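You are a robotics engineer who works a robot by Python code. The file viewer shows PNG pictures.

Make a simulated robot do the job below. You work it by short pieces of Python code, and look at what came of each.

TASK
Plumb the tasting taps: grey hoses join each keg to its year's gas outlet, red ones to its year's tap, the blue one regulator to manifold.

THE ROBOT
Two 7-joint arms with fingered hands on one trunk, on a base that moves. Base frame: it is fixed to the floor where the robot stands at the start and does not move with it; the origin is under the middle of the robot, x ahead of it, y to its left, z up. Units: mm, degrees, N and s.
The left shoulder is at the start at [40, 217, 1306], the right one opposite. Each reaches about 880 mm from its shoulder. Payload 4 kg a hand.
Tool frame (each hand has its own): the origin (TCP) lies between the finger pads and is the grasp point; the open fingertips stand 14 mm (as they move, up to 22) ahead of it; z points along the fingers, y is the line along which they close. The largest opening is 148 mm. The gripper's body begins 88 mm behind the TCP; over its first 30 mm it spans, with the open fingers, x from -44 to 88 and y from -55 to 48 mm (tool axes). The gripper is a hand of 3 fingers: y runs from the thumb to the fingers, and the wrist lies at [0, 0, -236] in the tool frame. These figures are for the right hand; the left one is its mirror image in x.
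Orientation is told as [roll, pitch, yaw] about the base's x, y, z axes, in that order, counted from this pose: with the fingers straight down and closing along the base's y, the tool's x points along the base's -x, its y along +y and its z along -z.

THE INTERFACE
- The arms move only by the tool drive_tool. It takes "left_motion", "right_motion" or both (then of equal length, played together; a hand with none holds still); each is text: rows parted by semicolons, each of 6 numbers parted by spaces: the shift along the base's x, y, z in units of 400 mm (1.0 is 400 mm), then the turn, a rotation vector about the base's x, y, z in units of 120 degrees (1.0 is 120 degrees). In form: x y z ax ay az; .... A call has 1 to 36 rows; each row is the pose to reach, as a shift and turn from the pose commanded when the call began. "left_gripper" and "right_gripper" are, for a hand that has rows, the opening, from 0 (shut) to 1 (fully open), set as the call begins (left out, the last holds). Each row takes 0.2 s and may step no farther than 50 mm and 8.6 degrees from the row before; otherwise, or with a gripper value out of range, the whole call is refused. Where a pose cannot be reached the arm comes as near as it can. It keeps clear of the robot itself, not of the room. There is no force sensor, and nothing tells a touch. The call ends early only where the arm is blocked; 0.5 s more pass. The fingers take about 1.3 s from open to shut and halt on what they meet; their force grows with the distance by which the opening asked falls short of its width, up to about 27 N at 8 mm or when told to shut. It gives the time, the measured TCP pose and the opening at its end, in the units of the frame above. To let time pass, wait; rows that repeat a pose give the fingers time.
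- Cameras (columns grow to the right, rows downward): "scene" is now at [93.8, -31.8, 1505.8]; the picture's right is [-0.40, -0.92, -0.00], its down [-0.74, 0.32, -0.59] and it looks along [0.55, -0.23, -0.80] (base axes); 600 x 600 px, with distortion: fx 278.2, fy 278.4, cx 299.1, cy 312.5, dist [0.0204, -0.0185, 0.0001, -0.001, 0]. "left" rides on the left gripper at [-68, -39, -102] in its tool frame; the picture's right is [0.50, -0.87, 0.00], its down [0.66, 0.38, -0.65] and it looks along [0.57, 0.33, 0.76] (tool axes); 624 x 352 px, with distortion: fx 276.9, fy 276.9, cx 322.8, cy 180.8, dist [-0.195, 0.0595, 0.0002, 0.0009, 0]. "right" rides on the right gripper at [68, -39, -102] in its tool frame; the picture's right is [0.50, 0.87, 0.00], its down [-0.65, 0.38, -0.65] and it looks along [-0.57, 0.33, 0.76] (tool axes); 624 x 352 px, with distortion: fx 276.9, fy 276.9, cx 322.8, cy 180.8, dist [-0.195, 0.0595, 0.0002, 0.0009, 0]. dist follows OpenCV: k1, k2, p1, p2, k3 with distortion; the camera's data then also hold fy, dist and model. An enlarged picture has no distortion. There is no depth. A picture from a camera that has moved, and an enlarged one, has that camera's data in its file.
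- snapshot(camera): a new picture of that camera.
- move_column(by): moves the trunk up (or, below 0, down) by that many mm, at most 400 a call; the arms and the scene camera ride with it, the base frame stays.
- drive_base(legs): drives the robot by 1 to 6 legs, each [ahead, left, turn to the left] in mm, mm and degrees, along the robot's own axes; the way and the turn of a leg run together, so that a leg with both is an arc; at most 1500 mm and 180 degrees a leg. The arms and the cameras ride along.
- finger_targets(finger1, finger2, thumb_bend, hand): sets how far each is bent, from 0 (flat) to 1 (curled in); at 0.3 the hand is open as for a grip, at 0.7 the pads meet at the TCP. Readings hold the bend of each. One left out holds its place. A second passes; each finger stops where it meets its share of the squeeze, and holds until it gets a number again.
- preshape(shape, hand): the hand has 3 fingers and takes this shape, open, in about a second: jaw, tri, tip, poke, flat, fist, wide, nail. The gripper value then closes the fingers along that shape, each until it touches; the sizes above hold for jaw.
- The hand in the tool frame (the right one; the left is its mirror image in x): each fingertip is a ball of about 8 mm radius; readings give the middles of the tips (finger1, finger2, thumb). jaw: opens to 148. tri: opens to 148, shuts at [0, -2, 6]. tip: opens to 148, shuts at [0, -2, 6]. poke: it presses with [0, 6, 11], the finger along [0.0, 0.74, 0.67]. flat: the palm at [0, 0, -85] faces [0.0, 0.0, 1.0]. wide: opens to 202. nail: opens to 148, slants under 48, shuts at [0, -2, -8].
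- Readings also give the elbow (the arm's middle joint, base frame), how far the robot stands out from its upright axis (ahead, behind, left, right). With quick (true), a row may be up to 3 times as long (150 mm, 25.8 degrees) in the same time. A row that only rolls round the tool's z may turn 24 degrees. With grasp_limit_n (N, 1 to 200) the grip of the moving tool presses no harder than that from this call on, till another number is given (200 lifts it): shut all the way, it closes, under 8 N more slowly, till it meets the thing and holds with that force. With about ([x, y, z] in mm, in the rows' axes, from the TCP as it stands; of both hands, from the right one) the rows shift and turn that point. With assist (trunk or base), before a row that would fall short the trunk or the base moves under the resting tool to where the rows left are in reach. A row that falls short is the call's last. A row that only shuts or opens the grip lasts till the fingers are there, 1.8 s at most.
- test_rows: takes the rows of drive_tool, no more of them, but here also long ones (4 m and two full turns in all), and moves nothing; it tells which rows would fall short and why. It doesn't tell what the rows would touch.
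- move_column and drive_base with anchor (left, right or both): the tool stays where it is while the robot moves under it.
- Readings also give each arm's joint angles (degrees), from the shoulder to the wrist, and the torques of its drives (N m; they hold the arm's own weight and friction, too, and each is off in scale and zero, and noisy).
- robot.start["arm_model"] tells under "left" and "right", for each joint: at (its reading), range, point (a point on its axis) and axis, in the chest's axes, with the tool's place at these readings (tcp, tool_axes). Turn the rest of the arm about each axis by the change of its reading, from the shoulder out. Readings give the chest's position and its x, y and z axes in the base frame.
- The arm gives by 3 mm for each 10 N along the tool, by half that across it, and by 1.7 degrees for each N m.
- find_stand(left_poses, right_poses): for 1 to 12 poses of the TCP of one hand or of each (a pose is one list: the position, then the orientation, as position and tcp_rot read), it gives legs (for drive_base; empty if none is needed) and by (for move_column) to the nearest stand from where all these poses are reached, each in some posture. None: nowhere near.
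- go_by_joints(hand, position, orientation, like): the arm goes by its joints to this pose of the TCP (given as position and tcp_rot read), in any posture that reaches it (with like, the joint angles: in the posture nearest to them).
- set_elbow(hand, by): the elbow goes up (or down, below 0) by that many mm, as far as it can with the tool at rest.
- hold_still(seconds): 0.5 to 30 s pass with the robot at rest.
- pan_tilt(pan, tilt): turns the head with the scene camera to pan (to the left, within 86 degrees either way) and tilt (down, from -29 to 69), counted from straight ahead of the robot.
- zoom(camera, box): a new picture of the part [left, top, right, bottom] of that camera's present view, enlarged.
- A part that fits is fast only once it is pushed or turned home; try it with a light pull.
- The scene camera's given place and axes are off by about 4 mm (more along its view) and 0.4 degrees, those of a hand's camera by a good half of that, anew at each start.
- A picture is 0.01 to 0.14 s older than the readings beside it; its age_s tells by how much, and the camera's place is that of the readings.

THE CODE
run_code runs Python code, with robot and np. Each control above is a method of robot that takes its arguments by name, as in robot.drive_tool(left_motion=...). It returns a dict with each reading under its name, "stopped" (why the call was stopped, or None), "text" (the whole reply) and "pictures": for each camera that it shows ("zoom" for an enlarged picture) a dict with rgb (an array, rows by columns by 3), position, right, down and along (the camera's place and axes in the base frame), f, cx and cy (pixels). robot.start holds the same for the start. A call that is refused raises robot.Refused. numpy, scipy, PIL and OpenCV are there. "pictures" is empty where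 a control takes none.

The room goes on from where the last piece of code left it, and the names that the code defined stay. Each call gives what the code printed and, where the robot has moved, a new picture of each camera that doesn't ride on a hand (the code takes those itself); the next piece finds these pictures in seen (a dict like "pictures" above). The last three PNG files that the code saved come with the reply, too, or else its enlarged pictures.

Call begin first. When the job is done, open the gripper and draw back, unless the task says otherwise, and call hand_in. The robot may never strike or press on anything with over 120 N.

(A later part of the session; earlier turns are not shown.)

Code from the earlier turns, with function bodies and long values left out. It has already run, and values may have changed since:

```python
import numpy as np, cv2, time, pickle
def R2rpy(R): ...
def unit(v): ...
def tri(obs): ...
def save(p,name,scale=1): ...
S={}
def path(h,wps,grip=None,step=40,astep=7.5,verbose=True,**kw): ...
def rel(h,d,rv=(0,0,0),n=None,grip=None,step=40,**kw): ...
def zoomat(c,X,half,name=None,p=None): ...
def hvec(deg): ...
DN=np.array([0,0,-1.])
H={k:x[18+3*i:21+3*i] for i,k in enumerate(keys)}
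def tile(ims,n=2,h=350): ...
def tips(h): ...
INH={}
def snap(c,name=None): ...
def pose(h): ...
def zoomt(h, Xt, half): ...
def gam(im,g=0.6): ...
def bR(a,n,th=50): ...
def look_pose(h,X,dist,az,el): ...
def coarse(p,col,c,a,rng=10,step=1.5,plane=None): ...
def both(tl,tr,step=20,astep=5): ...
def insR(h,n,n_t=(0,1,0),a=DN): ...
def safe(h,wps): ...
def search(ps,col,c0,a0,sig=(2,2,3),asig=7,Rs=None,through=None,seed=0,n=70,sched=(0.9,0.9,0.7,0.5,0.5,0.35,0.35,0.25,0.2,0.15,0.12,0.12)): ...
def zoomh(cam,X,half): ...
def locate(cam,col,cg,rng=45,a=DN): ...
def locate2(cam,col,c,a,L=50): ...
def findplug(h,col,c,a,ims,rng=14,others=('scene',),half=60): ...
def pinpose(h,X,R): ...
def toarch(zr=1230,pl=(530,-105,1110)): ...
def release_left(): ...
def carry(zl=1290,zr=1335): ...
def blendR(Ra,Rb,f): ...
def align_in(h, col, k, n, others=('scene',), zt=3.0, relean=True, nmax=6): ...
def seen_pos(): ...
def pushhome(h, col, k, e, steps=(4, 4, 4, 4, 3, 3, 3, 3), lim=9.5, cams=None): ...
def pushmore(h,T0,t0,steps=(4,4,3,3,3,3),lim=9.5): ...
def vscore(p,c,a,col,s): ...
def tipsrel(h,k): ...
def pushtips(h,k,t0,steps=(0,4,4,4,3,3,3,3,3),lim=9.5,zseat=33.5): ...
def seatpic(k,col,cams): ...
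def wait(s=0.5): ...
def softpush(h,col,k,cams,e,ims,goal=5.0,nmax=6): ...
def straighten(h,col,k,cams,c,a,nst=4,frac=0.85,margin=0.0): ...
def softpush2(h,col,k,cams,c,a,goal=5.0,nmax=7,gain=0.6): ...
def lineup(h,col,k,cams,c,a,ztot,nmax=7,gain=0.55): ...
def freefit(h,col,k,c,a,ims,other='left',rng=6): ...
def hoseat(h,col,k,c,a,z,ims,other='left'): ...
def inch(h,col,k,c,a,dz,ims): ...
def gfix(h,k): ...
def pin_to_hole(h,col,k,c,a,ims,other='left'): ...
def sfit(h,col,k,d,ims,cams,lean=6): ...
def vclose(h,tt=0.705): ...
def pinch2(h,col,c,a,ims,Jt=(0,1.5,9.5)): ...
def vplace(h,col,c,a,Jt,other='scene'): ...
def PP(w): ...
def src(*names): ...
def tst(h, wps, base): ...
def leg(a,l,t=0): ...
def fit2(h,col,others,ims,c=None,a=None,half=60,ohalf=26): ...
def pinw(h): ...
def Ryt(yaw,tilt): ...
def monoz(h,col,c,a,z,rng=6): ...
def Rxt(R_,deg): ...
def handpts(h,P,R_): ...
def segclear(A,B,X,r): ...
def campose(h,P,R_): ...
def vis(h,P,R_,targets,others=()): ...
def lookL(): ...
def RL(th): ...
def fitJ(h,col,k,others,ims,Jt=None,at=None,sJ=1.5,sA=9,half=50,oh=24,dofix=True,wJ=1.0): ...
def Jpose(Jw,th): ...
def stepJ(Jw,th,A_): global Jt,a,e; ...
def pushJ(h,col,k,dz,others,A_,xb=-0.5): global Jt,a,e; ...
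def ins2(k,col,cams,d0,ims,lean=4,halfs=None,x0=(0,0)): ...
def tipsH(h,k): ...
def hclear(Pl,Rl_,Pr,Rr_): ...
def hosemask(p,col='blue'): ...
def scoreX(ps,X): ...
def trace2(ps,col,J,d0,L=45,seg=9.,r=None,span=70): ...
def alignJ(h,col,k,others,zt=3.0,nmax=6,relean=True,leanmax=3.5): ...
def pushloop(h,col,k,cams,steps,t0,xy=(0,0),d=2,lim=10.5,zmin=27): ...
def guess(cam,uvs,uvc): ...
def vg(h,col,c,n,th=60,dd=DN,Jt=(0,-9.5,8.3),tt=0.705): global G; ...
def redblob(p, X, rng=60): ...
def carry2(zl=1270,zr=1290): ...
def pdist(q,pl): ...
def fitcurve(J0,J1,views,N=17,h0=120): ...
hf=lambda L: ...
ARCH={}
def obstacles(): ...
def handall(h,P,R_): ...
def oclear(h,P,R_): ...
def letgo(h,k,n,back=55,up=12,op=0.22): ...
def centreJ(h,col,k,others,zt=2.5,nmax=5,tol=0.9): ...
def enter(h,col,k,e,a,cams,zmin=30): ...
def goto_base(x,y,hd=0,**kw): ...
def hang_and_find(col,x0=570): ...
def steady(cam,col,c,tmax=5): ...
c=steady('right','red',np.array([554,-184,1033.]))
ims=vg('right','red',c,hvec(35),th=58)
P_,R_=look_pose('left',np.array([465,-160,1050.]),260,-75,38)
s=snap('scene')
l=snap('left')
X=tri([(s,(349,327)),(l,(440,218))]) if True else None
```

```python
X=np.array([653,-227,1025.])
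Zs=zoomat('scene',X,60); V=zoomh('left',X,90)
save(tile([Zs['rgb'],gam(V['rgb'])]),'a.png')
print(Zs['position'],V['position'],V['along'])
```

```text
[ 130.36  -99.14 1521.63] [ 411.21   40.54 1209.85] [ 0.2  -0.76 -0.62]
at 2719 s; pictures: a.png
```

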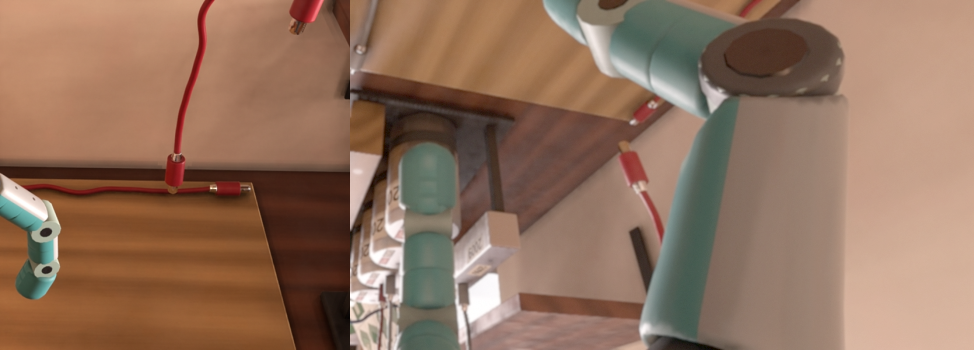

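```python
c,a,im,sc=locate('left','red',X,30)
c,a,pts,im2=locate2('left','red',c,a)
save(tile(im+im2),'a.png'); print(pose('right')[0],pose('right')[1])
```

```text
located [ 658.43 -227.38 1025.78] [-0.14  0.   -0.99] [52.9, 38.6] t 4.0 7.273670434951782
plug [ 658.37 -227.4  1025.9 ] [-0.15  0.01 -0.99] [54.0, 38.8] trace 1.80 [[3.1, -0.1, 20.5], [3.6, -0.2, 29.5], [5.0, 0.5, 38.3], [5.5, 0.4, 47.3], [3.0, 1.1, 55.9], [-2.3, 3.2, 62.9], [-7.9, 4.4, 69.9]]
[ 543.5 -269.9 1301.3] [[-0.94  0.3   0.16]
 [ 0.34  0.83  0.44]
 [-0.    0.47 -0.88]]
at 2719 s; pictures: a.png
```

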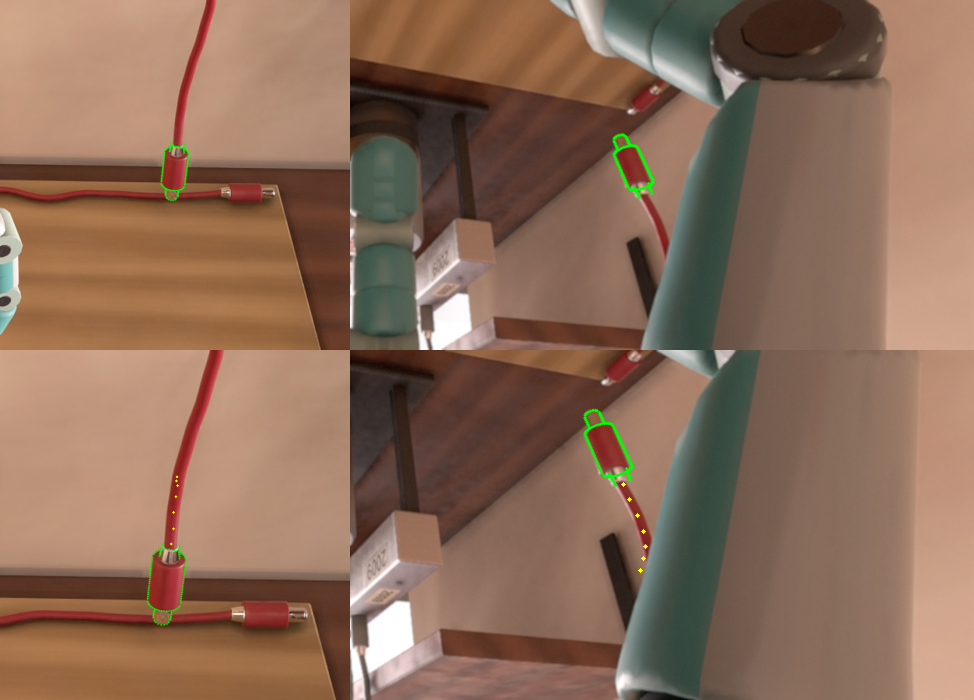

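```python
c=steady('left','red',c,tmax=2)
print(S['left_joint angles'] if 'left_joint angles' in S else [k for k in S])
ims=vg('left','red',c,hvec(-45),th=57)
save(tile(ims),'a.png')
```

```text
steady [ 656.9 -227.3 1026.8] [0.1 0.1 0.2] [52.1, 47.9]
[89.7, 27.3, -77.8, 117.9, 127.4, -109.4, -9.2]
left at [ 639.5 -211.2 1063.9] rpy [  32.8    0.2 -135. ] err [ 1.36 -2.67  1.22] 0.3 gap 58.1
mono [ 657.47 -226.71 1027.42] atz [ 658.21 -226.88 1026.85] [47.6] J tool [ 1.71 11.65 26.96]
mono [ 656.01 -227.77 1027.19] atz [ 656.39 -227.81 1026.85] [50.3] J tool [-1.83 -8.89  7.06]
mono [ 656.49 -226.33 1028.36] atz [ 658.18 -226.52 1026.85] [49.5] J tool [ 0.52 -9.27  9.49]
[ -6.9   4.    4.4   6.7   3.1   4.4   0.1 -28.1   6.6]
[ -7.3   6.2   5.4   6.    4.8   4.6   0.8 -12.    6.8]
plug [ 662.64 -238.71 1029.43] [ 0.31 -0.26 -0.91] [38.8] tool (array([-4.99, -9.21, 31.14]), array([ 0.04, -0.16,  0.99]))
at 2745 s; pictures: scene, a.png
```

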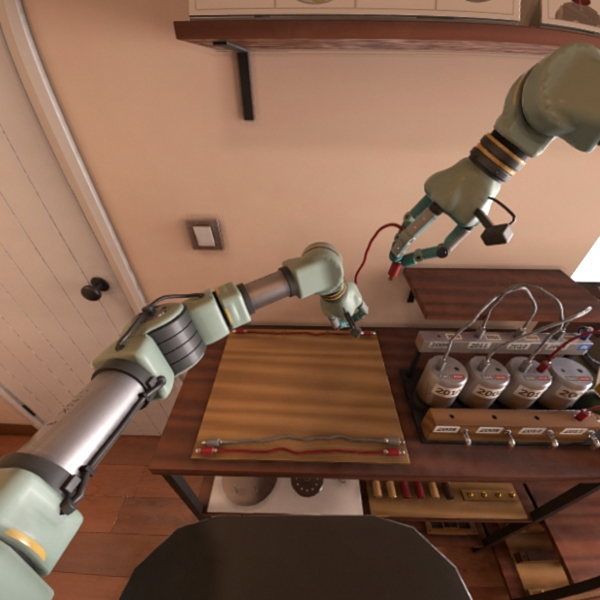

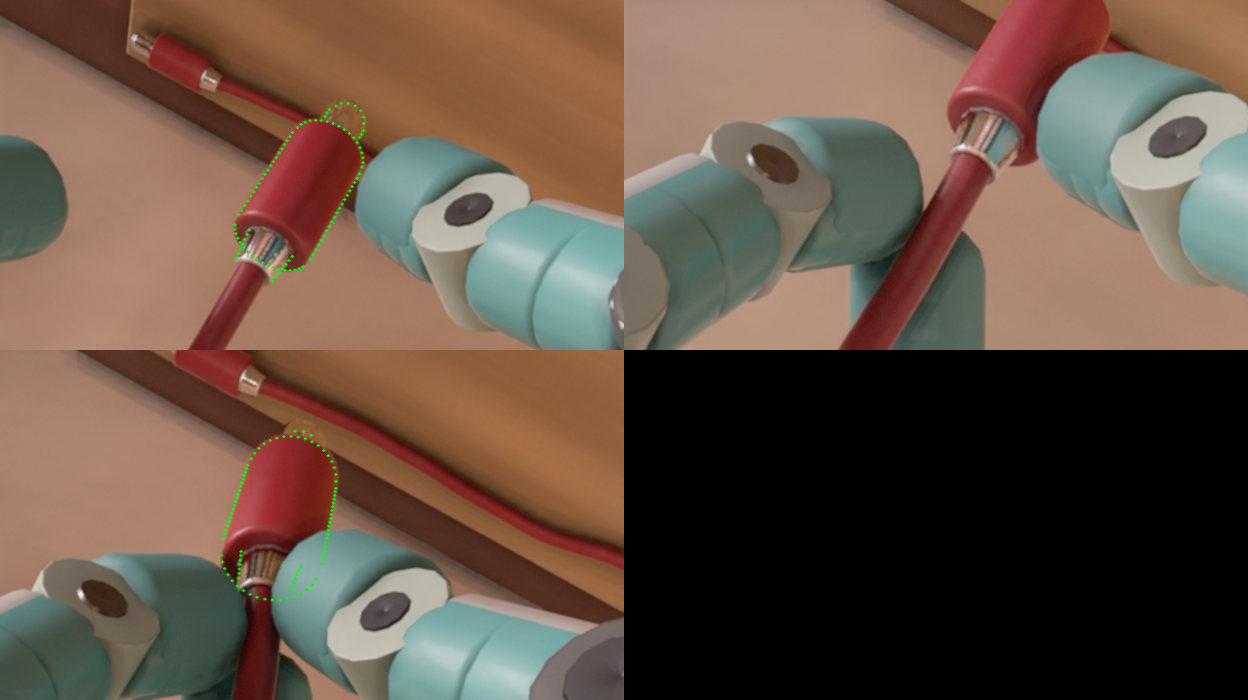

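```python
print(INH)
INH['left']=(np.array([0,-10,29.5]),unit([0.05,-0.25,0.97])); INH['right']=(np.array([1,-11.5,32.]),unit([0,-0.3,0.95]))
carry2(); wait(2)
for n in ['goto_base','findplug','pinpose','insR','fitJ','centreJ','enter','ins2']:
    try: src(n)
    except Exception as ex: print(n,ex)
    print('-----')
```

```text
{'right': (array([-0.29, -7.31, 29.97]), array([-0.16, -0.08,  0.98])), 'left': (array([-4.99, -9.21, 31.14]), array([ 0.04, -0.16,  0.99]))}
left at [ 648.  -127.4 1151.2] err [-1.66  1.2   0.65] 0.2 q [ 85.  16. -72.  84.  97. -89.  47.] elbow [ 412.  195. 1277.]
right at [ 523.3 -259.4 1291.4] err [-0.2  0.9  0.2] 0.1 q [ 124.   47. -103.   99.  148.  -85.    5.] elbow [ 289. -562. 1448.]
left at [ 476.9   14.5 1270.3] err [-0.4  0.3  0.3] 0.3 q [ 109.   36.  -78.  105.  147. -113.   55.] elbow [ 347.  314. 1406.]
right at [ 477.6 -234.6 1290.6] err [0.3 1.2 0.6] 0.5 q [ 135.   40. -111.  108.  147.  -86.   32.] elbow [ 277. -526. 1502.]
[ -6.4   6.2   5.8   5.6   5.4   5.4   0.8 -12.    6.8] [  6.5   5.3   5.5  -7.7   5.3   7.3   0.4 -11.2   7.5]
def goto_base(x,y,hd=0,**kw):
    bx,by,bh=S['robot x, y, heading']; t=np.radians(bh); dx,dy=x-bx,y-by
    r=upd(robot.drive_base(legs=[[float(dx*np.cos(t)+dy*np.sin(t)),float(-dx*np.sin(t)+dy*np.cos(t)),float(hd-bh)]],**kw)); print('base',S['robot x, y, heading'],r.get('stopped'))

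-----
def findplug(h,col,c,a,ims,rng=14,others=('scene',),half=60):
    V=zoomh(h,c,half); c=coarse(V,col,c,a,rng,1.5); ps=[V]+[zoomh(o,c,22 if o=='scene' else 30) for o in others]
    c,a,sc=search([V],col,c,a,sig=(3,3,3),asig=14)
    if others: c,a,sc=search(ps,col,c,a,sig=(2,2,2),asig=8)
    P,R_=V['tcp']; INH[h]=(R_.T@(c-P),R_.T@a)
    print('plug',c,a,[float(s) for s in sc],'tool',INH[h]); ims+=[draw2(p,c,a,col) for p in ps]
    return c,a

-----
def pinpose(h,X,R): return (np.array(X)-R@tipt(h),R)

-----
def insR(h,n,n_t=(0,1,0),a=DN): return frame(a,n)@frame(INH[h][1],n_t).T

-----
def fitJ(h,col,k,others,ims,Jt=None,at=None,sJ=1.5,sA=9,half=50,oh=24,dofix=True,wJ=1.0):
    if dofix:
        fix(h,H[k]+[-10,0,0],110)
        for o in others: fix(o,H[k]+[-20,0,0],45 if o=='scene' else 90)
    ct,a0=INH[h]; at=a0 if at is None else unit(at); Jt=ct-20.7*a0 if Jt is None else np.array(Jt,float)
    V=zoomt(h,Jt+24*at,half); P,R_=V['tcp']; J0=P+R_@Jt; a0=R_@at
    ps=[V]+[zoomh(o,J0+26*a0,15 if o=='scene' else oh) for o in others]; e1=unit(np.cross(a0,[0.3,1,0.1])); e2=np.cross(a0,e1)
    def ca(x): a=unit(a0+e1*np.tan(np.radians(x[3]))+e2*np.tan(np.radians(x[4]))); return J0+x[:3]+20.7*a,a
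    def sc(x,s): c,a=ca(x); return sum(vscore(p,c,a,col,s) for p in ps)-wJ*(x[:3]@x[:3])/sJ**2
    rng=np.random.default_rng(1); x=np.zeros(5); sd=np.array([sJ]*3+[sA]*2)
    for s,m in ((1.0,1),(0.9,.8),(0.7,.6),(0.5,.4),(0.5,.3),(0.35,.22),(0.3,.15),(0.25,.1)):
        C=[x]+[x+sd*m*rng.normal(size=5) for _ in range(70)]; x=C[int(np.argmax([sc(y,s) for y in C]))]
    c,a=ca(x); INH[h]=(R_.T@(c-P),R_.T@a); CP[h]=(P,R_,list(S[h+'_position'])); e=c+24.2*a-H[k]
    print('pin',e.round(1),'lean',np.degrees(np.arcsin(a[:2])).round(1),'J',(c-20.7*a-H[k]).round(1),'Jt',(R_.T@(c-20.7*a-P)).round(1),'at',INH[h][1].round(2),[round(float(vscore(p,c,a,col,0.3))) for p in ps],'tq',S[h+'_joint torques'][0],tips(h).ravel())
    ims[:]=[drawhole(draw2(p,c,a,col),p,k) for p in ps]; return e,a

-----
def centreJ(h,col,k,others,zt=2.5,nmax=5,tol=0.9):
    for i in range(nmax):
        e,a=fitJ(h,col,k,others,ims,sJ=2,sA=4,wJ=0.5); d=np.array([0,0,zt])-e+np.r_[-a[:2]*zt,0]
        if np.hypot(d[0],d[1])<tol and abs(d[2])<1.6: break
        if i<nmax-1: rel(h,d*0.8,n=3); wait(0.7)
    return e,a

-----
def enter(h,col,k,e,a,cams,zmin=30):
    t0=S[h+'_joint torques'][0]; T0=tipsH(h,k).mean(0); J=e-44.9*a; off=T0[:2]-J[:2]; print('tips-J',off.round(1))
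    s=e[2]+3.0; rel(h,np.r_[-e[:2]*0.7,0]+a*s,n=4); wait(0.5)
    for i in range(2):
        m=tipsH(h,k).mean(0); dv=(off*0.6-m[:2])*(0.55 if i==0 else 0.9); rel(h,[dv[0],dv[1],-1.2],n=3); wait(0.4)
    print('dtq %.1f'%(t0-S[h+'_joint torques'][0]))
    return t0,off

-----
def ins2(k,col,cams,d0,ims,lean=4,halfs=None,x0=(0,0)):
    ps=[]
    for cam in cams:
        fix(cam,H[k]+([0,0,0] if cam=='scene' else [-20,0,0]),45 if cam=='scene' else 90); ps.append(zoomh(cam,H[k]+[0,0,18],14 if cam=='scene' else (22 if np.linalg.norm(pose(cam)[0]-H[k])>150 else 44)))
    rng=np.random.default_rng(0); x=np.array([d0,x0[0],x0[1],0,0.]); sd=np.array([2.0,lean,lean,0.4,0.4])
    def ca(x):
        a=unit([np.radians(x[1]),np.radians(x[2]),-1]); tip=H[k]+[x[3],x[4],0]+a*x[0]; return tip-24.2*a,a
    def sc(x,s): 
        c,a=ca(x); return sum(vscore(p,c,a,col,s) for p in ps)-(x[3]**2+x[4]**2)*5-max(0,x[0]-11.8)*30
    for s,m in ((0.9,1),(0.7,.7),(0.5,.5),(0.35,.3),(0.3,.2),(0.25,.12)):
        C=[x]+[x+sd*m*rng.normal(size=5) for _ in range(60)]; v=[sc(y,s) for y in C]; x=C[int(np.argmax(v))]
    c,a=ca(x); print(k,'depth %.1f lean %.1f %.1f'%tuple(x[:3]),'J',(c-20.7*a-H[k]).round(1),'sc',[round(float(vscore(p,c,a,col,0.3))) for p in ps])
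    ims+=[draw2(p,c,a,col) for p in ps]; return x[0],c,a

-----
at 2755 s; pictures: scene
```

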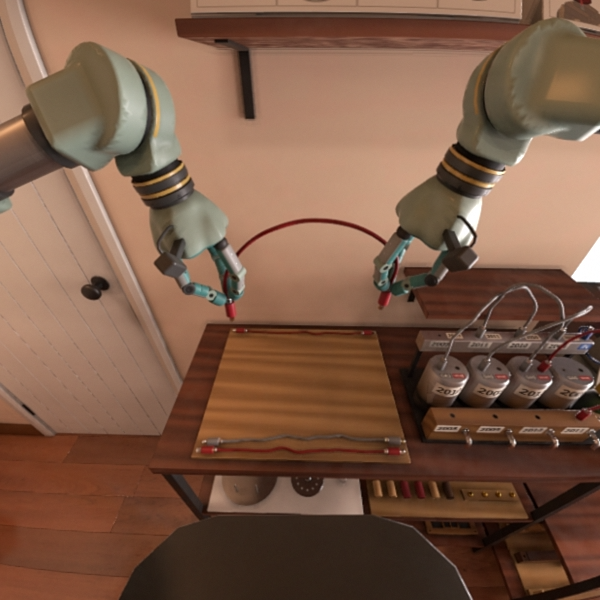

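```python
for k,v in ARCH.items(): print(k,np.array(v).min(0).round(),np.array(v).max(0).round())
goto_base(-25,-96,0); goto_base(-25,-480,0); wait(1)
print(pose('left')[0],pose('right')[0],tips('left').ravel(),tips('right').ravel())
Z=zoomat('scene',np.array([500,-520,1000.]),200); save(tile([Z['rgb']]),'a.png')
```

```text
2008 [ 533. -725. 1042.] [ 614. -515. 1177.]
2011 [ 533. -632. 1042.] [ 619. -535. 1210.]
2010 [ 540. -631. 1042.] [ 626. -421. 1178.]
r2011 [ 452. -775.  977.] [ 535. -649. 1125.]
base [-23.7, -96.9, -0.0] None
base [-28.1, -478.6, -0.3] None
[ 434.  -373.1 1269.6] [ 432.  -622.7 1288.8] [ -6.4   6.2   5.8   5.6   5.4   5.4   0.8 -12.    6.8] [  6.5   5.3   5.5  -8.2   5.3   6.7   0.4 -11.2   7.5]
at 2766 s; pictures: scene, a.png
```

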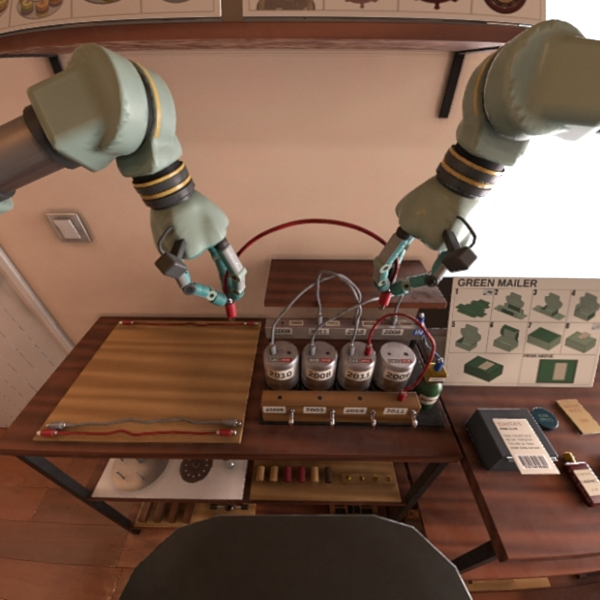

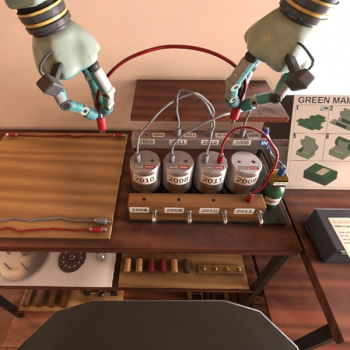

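```python
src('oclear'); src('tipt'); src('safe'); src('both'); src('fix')
k='T2008'; Rl=insR('left',hvec(-35)); Rr=insR('right',hvec(70))
PL=pinpose('left',H[k]+[0,0,25],Rl); PR=(np.array([410,-640,1150.]),Rr)
print(PL[0],oclear('left',*PL),oclear('right',*PR))
safe('left',[PL]); safe('right',[PR])
```

```text
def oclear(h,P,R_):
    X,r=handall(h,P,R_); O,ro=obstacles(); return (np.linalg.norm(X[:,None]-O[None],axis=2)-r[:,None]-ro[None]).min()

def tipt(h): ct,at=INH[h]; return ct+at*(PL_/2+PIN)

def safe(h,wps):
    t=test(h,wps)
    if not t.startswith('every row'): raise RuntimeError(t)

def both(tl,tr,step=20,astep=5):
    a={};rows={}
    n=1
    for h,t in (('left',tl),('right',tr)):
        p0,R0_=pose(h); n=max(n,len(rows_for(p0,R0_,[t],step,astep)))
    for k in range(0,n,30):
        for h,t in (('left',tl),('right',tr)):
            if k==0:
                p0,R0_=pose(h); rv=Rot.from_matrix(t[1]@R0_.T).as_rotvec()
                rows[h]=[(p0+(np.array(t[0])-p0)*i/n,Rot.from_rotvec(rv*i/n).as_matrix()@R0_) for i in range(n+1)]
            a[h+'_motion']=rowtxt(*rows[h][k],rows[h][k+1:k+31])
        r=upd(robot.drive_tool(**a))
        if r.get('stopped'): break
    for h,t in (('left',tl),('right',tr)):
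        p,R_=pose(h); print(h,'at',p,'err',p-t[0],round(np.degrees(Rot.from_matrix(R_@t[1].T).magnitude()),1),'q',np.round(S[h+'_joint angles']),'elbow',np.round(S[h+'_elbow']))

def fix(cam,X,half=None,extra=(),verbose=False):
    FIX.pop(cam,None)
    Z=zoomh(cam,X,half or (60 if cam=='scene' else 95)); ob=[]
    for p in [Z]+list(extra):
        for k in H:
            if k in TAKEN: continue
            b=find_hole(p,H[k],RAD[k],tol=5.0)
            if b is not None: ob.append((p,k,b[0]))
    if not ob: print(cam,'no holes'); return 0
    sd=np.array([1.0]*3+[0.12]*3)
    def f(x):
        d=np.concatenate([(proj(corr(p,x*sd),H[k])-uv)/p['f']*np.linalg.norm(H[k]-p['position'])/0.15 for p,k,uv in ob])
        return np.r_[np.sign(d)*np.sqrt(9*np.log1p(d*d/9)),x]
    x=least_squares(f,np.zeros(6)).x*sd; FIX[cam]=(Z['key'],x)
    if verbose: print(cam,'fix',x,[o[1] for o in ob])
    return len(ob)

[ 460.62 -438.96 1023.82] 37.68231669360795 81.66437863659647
at 2766 s; pictures: scene
```

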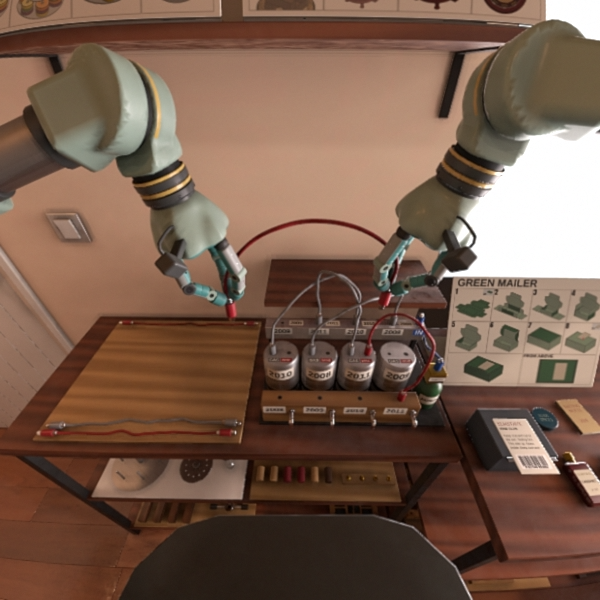

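```python
both((PL[0]+[-15,10,90],Rl),(np.array([410,-640,1220.]),Rr),step=14,astep=4)
both(PL,PR,step=12,astep=4); wait(1.5)
ims=[]; h='left'
P,R_=pose(h); findplug(h,'red',P+R_@INH[h][0],R_@INH[h][1],ims,rng=8,others=('scene',),half=50)
im0=list(ims)
e,a=fitJ(h,'red',k,['scene','right'],ims,sJ=2.5,sA=6,wJ=0.3)
save(tile(im0+ims),'a.png')
```

```text
left at [ 446.6 -428.2 1114.7] err [0.98 0.76 0.88] 0.5 q [ 95.  29. -87. 113. 117. -99.  80.] elbow [ 346. -112. 1326.]
right at [ 410.4 -637.8 1219. ] err [ 0.4  2.2 -1. ] 0.2 q [ 125.   47. -108.  116.  141.  -84.   18.] elbow [ 235. -943. 1442.]
left at [ 460.2 -436.9 1024.3] err [-0.42  2.06  0.48] 0.3 q [ 84.  28. -89. 111. 102. -93.  77.] elbow [ 348. -120. 1259.]
right at [ 411.1 -640.7 1149.3] err [ 1.1 -0.7 -0.7] 0.2 q [ 117.   49. -109.  121.  128.  -77.   20.] elbow [ 249. -954. 1406.]
plug [ 455.17 -443.68  989.62] [ 0.46  0.07 -0.89] [40.6, -9.5] tool (array([-5.76, -9.01, 33.47]), array([0.37, 0.1 , 0.93]))
pin [10.7 -2.1 22.7] lean [28.3  5. ] J [-10.6  -6.   62. ] Jt [-12.8 -10.7  16.9] at [0.39 0.11 0.91] [40, -2, 2] tq 15.98 [ -6.4   6.2   5.8   6.2   3.3   5.1   0.8 -12.    6.8]
at 2775 s; pictures: scene, a.png
```

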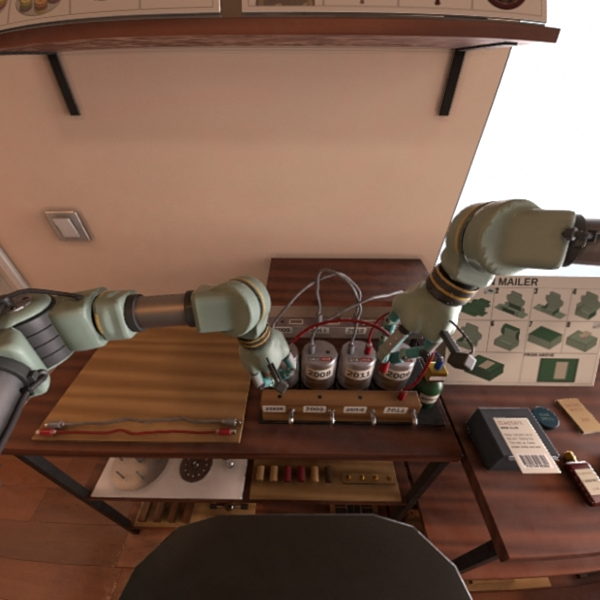

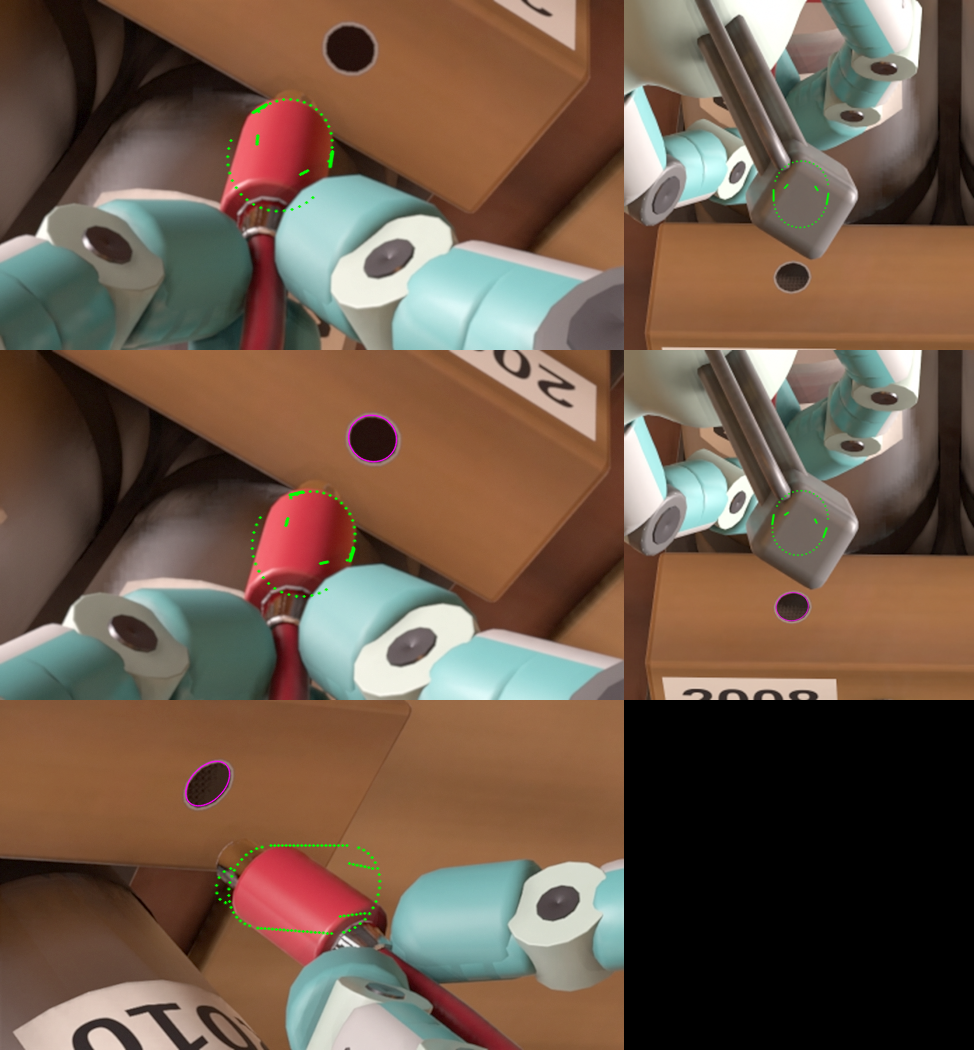

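```python
INH['left']=(np.array([0,-10,29.5]),unit([0.05,-0.25,0.97]))
e,a=fitJ(h,'red',k,['right'],ims,sJ=2.5,sA=7,wJ=0.3)
e,a=fitJ(h,'red',k,['right'],ims,sJ=1.5,sA=4,wJ=0.3)
save(tile(ims),'a.png')
```

```text
pin [ 3.6 -6.1 23.5] lean [ 3.5 -7.1] J [ 0.9 -0.6 67.9] Jt [-2.  -3.  12.2] at [-0.02 -0.14  0.99] [33, 49] tq 15.98 [ -6.4   6.2   5.8   6.2   3.3   5.1   0.8 -12.    6.8]
pin [ 3.6 -6.1 23.5] lean [ 3.9 -7. ] J [ 0.6 -0.6 67.9] Jt [-2.2 -3.2 12.2] at [-0.01 -0.13  0.99] [33, 49] tq 15.98 [ -6.4   6.2   5.8   6.2   3.3   5.1   0.8 -12.    6.8]
at 2775 s; pictures: a.png
```

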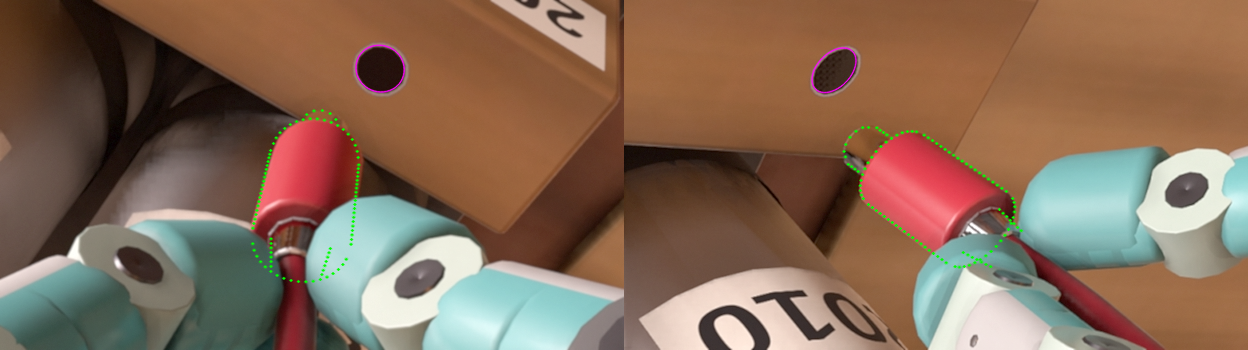

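```python
e,a=alignJ(h,'red',k,['right'])
print(tipsH(h,k).round(1),R2rpy(pose(h)[1]))
save(tile(ims),'a.png')
```

```text
pin [ 3.7 -5.9 23. ] lean [ 3.9 -7.1] J [ 0.6 -0.3 67.5] Jt [-1.9 -3.5 12.6] at [-0.01 -0.13  0.99] [34, 48] tq 15.98 [ -6.4   6.2   5.8   6.2   3.3   5.1   0.8 -12.    6.8]
pin [ 3.3 -0.6  2.9] lean [4.1 1.5] J [ 0.1 -1.8 47.7] Jt [-2.5 -3.4 15.3] at [ 0.06 -0.1   0.99] [35, 43] tq 16.34 [ -6.4   6.2   5.8   6.2   3.3   5.1   0.8 -12.    6.8]
pin [1.1 0.3 6.9] lean [-0.5  0.1] J [ 1.5  0.2 51.8] Jt [-2.3 -3.1 14.4] at [ 0.05 -0.12  0.99] [35, 46] tq 16.42 [ -6.4   6.2   5.8   6.2   3.3   5.1   0.8 -12.    6.8]
pin [-1.9  0.8  3.5] lean [-2.  -0.2] J [-0.3  1.  48.4] Jt [-2.9 -3.  13.1] at [ 0.02 -0.13  0.99] [35, 45] tq 16.43 [ -6.4   6.2   5.8   6.2   3.3   5.1   0.8 -12.    6.8]
pin [-0.1  0.1  2.2] lean [-2.3 -1.3] J [ 1.7  1.1 47.1] Jt [-1.7 -2.7 15.1] at [ 0.01 -0.13  0.99] [36, 46] tq 16.73 [ -6.4   6.2   5.8   6.2   3.3   5.1   0.8 -12.    6.8]
[[ 5.6 -6.8 57.5]
 [10.4  5.2 57.3]
 [-5.   9.3 54.2]] [   6.29   -2.73 -125.24]
at 2782 s; pictures: scene, a.png
```

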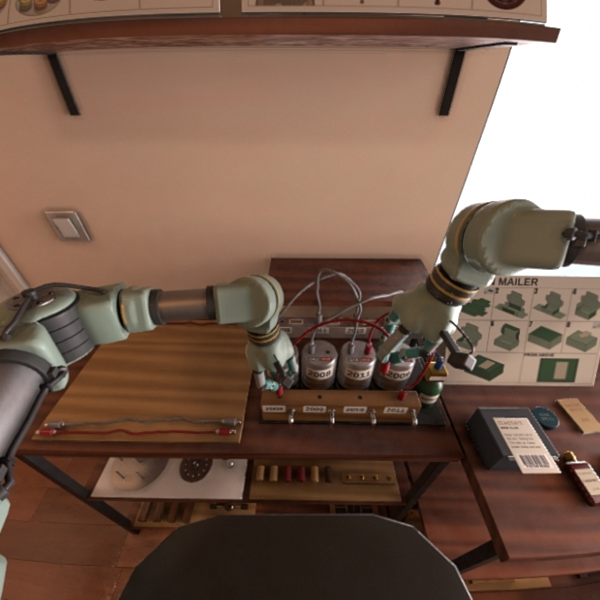

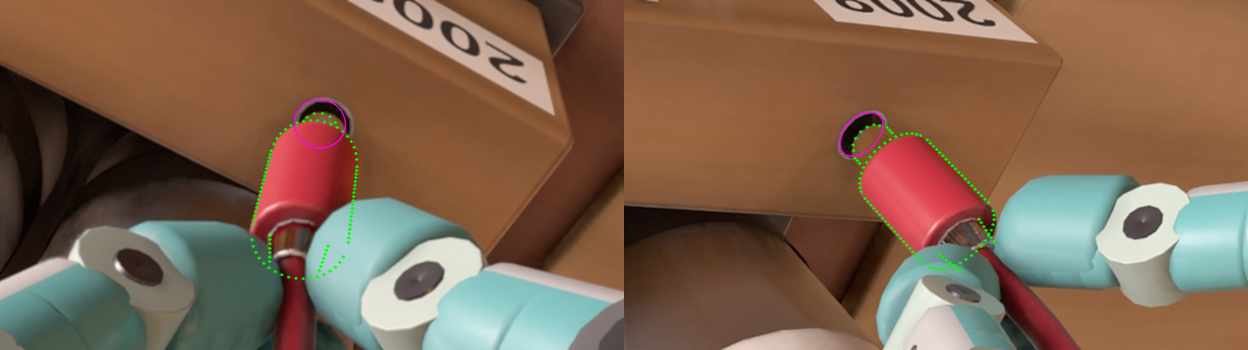

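```python
t0=S[h+'_joint torques'][0]
rel(h,[-e[0]*.8,-e[1]*.8,-e[2]-2.5],n=4); wait(0.5)
d,A_=pushloop(h,'red',k,['right','scene'],(2,3,3,3,3,3,3,2),t0,xy=(1.0,0.8),d=2.5,zmin=31)
save(tile(A_+[gam(zoomt(h,[0,-4,24],50)['rgb'])]),'a.png')
```

```text
tips [ 4.5 -0.4 48. ] dtq 1.3 [ -6.4   6.2   5.8   6.2   3.3   5.1   0.8 -12.    6.8] T2008 depth 2.9 lean -1.3 3.5 J [ 1.  -2.5 41.9] sc [40, 33]
at 2785 s; pictures: scene, a.png
```

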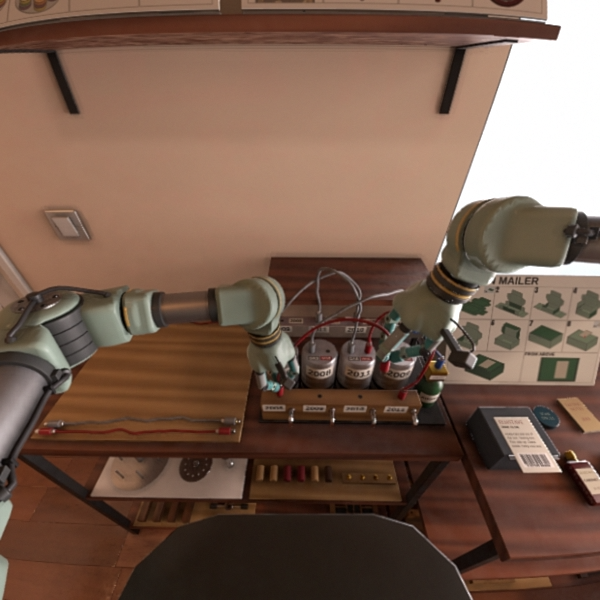

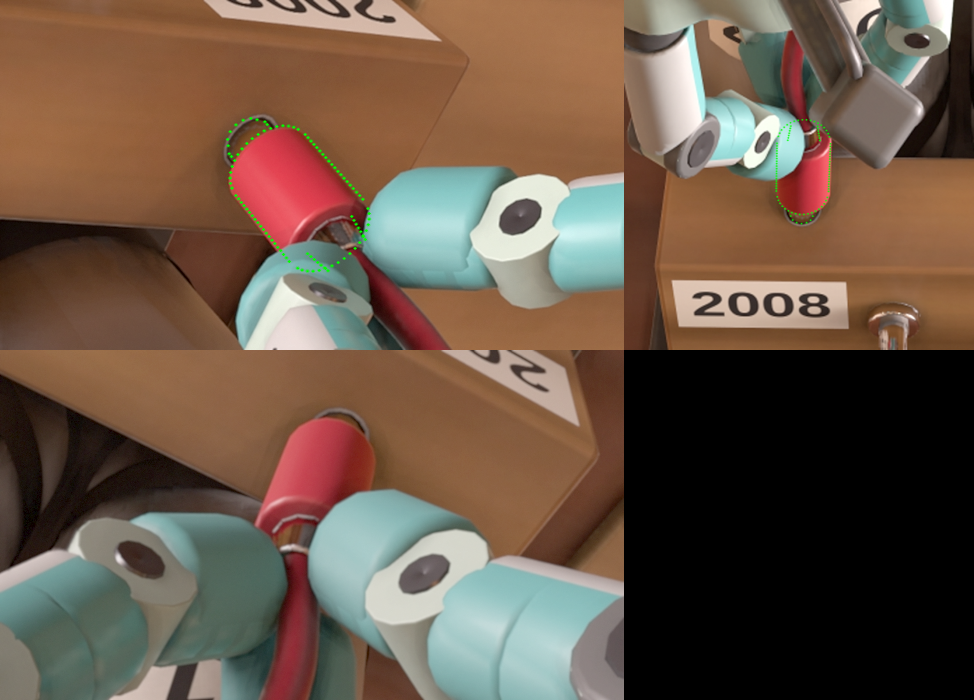

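```python
d,A_=pushloop(h,'red',k,['right','scene'],(2,3,3,3,3,3,3,2),t0,xy=(1.8,1.5),d=3,zmin=31)
save(tile(A_+[gam(zoomt(h,[0,-4,24],50)['rgb'])]),'a.png')
```

```text
tips [ 2.   1.3 48.1] dtq 0.8 [ -6.4   6.2   5.8   6.2   3.3   5.1   0.8 -12.    6.8] T2008 depth 3.2 lean -0.1 2.2 J [-0.2 -1.5 41.7] sc [41, 28]
 tips [ 2.   2.  45.4] dtq 2.2 [ -6.4   6.2   5.8   7.1   4.4   5.   -0.1 -11.6   6.8] T2008 depth 3.9 lean 2.6 1.6 J [-1.8 -1.1 41. ] sc [40, 20]
 tips [ 2.5  1.6 42. ] dtq 2.2 [ -6.4   6.2   5.8   7.1   4.4   5.   -0.1 -11.6   6.8] T2008 depth 4.9 lean 4.1 6.9 J [-2.8 -4.5 39.6] sc [40, 19]
 tips [ 1.4  1.7 41. ] dtq 3.4 [ -4.7   4.9   5.5   8.2   4.2   6.6   0.1 -10.3   5.8] T2008 depth 6.1 lean 3.4 4.8 J [-2.3 -3.4 38.6] sc [37, 17]
 tips [ 2.1  1.4 38.8] dtq 5.4 [-4.9  4.7  3.8  8.   3.4  5.  -0.2 -9.6  4.9] T2008 depth 7.9 lean 1.5 3.1 J [-0.8 -2.1 37. ] sc [36, 15]
 tips [ 3.7  1.1 40.3] dtq 8.1 [-5.5  6.4  6.3  8.9  5.1  5.6 -0.3 -9.1  8.2] T2008 depth 9.1 lean -2.5 3.0 J [ 1.8 -2.1 35.7] sc [30, 16]
 tips [-1.2  3.5 36.7] dtq 5.7 [ -6.3   3.9   2.5   7.3   3.5   5.1   0.3 -12.9   4. ] T2008 depth 11.8 lean 3.9 -0.3 J [-2.5  0.1 33. ] sc [33, 13]
 tips [ 4.   0.7 34.3] dtq 7.1 [ -5.5   5.1   5.8   6.9   5.1   6.5   0.5 -10.2   6.9] T2008 depth 11.7 lean 2.6 6.9 J [-1.4 -4.  32.9] sc [33, 16]
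at 2799 s; pictures: scene, a.png
```

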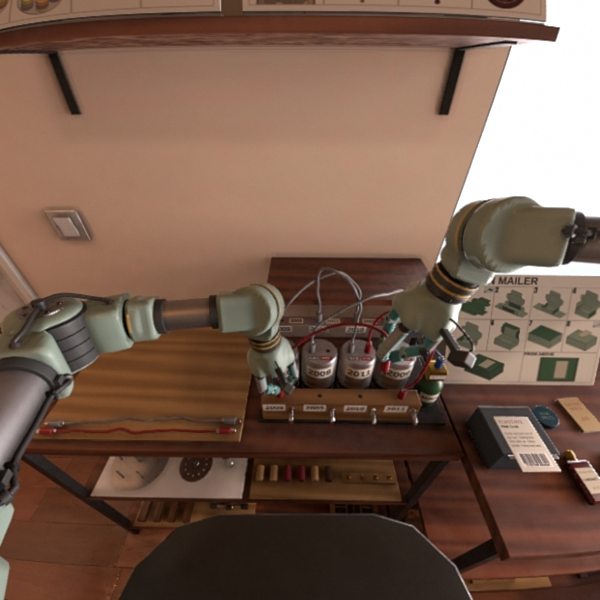

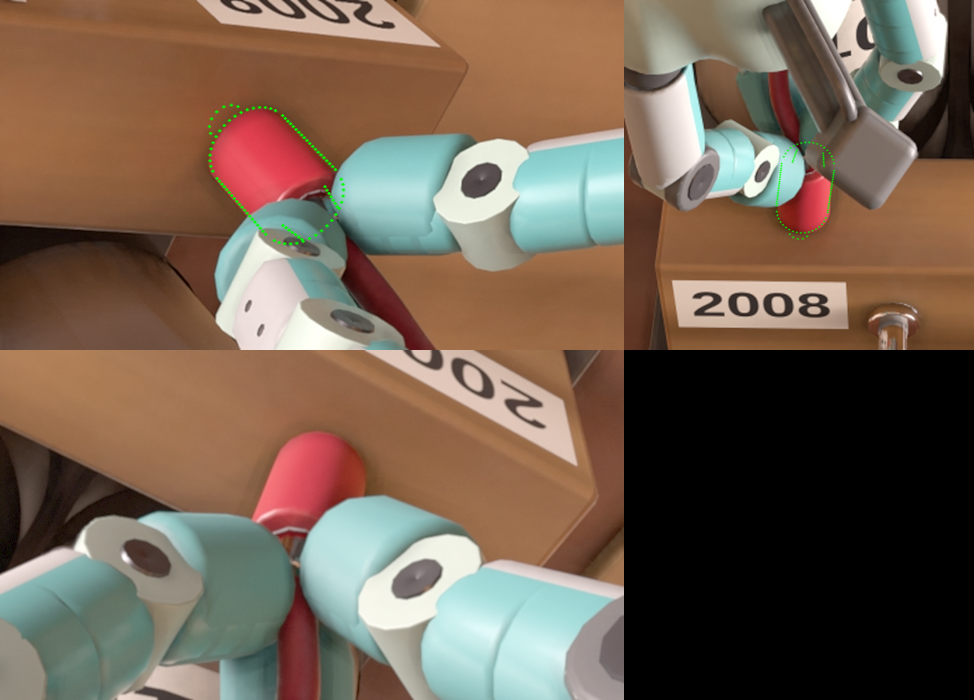

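```python
letgo(h,k,hvec(-35),back=55,up=25); wait(1)
A_=[]; ins2(k,'red',['right','scene','left'],10.5,A_); save(tile(A_),'a.png')
```

```text
unloaded [ 2.8 -0.3 39.4]
T2008 depth 11.3 lean -0.5 1.7 J [ 0.4 -0.8 33.6] sc [47, -2, -4]
at 2807 s; pictures: scene, a.png
```

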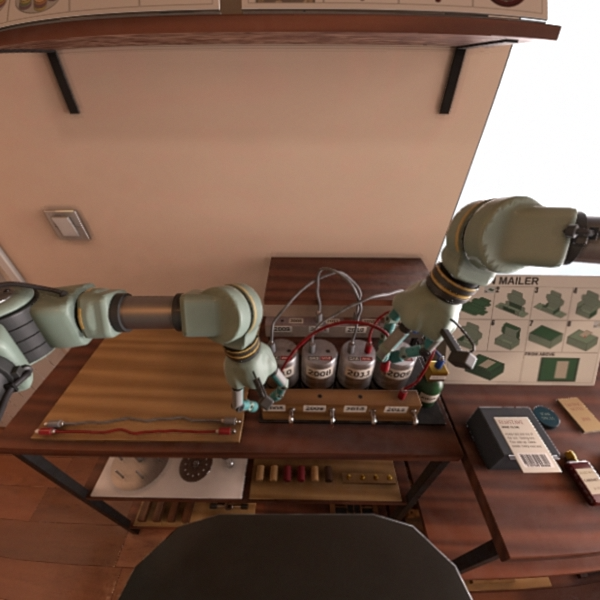

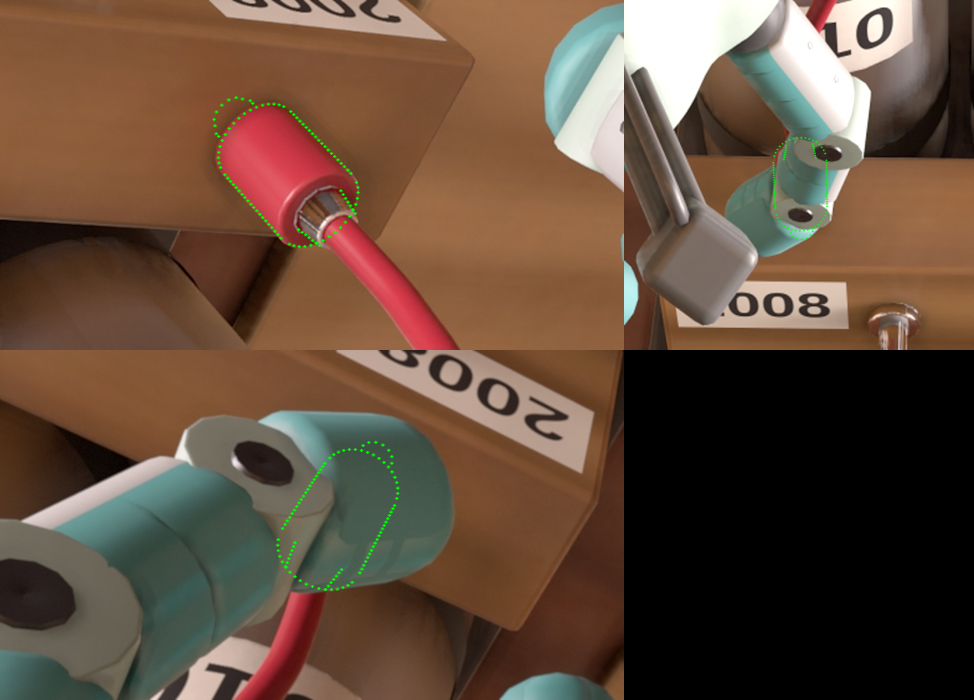

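```python
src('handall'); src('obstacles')
k='W2008'; h='right'
for th in (58,66,74,82):
    row=[]
    for n in (-45,-30,-15,0,15,30,45,60,75):
        R_=bR(DN,hvec(n),th); P=H[k]+[0,0,33]-R_@np.array([0.5,-2,12]); P2=P+[0,0,15]
        row.append('%d:%.0f'%(n,min(oclear(h,P,R_),oclear(h,P2,R_))))
    print(th,row)
Z=zoomat('scene',np.array([520,-560,1060.]),75); save(tile([Z['rgb']]),'a.png')
```

```text
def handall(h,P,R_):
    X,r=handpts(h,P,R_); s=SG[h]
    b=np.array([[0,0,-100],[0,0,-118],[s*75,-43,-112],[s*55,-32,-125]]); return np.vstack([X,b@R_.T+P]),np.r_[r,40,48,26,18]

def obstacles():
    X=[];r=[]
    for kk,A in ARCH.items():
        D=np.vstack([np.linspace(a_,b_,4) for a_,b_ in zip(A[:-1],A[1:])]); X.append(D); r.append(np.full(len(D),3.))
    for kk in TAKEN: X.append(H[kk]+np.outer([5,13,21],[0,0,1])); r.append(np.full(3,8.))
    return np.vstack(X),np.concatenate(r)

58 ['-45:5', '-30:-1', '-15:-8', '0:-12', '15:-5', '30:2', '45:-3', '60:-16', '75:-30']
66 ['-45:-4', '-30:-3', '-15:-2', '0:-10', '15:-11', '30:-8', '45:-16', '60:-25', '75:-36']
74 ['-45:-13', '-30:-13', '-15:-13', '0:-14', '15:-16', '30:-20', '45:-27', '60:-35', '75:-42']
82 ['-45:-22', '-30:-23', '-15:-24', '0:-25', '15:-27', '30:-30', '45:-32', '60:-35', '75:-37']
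at 2807 s; pictures: a.png
```

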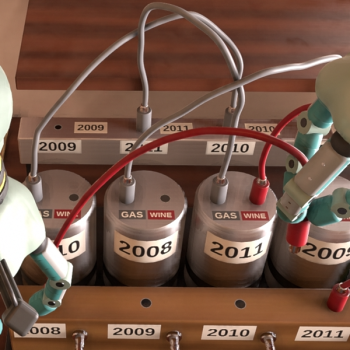

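```python
print((np.array(ARCH['2008'])-H[k]).round(0)[::2].tolist())
print((np.array(ARCH['2011'])-H[k]).round(0)[::2].tolist())
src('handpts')
O,ro=obstacles()
for th,n in ((58,30),(62,30),(62,35),(66,30),(62,-30),(66,-20)):
    R_=bR(DN,hvec(n),th); P=H[k]+[0,0,33]-R_@np.array([0.5,-2,12])
    X,r=handall(h,P,R_); D=np.linalg.norm(X[:,None]-O[None],axis=2)-r[:,None]-ro[None]
    o=np.argsort(D.min(1))[:4]
    print(th,n,[(((X[i]-P)@R_).round().tolist(),round(D[i].min()),(O[D[i].argmin()]-H[k]).round().tolist()) for i in o])
```

```text
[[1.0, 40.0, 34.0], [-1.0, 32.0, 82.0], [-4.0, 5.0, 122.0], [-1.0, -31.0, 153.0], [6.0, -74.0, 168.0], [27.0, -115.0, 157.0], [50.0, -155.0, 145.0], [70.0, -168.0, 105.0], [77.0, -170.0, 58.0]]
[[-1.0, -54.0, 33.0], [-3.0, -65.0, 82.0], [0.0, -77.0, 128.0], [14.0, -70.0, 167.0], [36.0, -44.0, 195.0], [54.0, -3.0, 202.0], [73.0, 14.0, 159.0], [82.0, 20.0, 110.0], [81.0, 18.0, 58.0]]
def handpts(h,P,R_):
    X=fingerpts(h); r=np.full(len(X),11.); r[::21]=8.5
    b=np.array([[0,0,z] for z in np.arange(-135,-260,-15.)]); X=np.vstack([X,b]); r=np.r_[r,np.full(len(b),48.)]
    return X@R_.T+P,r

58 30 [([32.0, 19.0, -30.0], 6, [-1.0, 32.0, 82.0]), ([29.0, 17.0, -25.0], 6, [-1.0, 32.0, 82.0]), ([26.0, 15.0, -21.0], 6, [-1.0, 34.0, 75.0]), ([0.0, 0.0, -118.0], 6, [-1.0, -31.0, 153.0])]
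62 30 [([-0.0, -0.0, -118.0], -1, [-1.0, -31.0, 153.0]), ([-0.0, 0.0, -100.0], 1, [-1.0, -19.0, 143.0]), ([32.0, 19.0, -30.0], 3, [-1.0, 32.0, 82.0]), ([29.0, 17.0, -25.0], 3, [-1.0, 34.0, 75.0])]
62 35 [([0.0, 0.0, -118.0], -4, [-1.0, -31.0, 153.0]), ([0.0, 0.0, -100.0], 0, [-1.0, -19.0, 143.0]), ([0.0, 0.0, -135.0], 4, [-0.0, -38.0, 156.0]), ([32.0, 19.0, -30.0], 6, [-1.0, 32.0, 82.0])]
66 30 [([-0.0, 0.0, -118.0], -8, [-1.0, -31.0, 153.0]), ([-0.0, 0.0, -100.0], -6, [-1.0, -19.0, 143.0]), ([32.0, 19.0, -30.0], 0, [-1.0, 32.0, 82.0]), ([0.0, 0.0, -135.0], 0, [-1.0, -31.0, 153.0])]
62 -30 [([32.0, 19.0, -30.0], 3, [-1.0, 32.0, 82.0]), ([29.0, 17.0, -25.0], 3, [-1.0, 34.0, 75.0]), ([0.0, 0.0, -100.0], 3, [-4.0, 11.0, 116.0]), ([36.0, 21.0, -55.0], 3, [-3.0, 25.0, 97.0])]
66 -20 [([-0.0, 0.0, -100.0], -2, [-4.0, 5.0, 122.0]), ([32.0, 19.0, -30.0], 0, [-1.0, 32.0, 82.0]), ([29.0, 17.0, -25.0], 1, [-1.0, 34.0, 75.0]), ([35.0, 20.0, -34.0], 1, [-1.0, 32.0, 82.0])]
at 2807 s; pictures: none, as the robot has not moved
```

```python
rel('left',[-25,35,60],n=6)
PLk,RLk=look_pose('left',H[k]+[0,0,20],360,-60,18); print(PLk,R2rpy(RLk)); safe('left',[(PLk,RLk)]); path('left',[(PLk,RLk)],grip=0.7,step=18)
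Rk=bR(DN,hvec(30),62); Pk=H[k]+[0,0,45+12]-Rk@np.array([0.5,-2,12])
wp=[(Pk+[-70,-30,50],Rk),(Pk+[-25,-10,14],Rk)]; safe(h,wp+[(Pk,Rk)]); print([oclear(h,*w) for w in wp],oclear(h,Pk,Rk))
path(h,wp,step=12,astep=3); wait(1.5)
e,a=fitJ(h,'red',k,['left'],ims,Jt=(0.5,-2,12),at=(0.1,-0.25,0.95),sJ=2.5,sA=9,wJ=0.3)
save(tile(ims+[zoomat('scene',H[k]+[0,0,60],60)['rgb']]),'a.png')
```

```text
[ 425.27 -362.1  1093.47] [ 16.85  26.66 154.02]
left at [ 423.6 -365.4 1093.7] rpy [ 17.1  26.7 154.1] err [-1.67 -3.3   0.23] 0.2 gap 101.1
[np.float64(41.15103231627452), np.float64(9.98728552322326)] -4.608342487981858
right at [ 510.  -570.7 1093.4] rpy [ 28.3   0.1 -59.6] err [ 1.51 -3.43  2.28] 0.5 gap 3.2
pin [-9.5 -6.3 32.2] lean [18.   8.4] J [-23.4 -12.8  74.4] Jt [ 0.6 -1.4 10.1] at [-0.03 -0.15  0.99] [24, 49] tq 17.36 [  8.1   6.3   6.6  -8.2   5.3   6.7  -0.8 -10.3   7. ]
at 2818 s; pictures: scene, a.png
```

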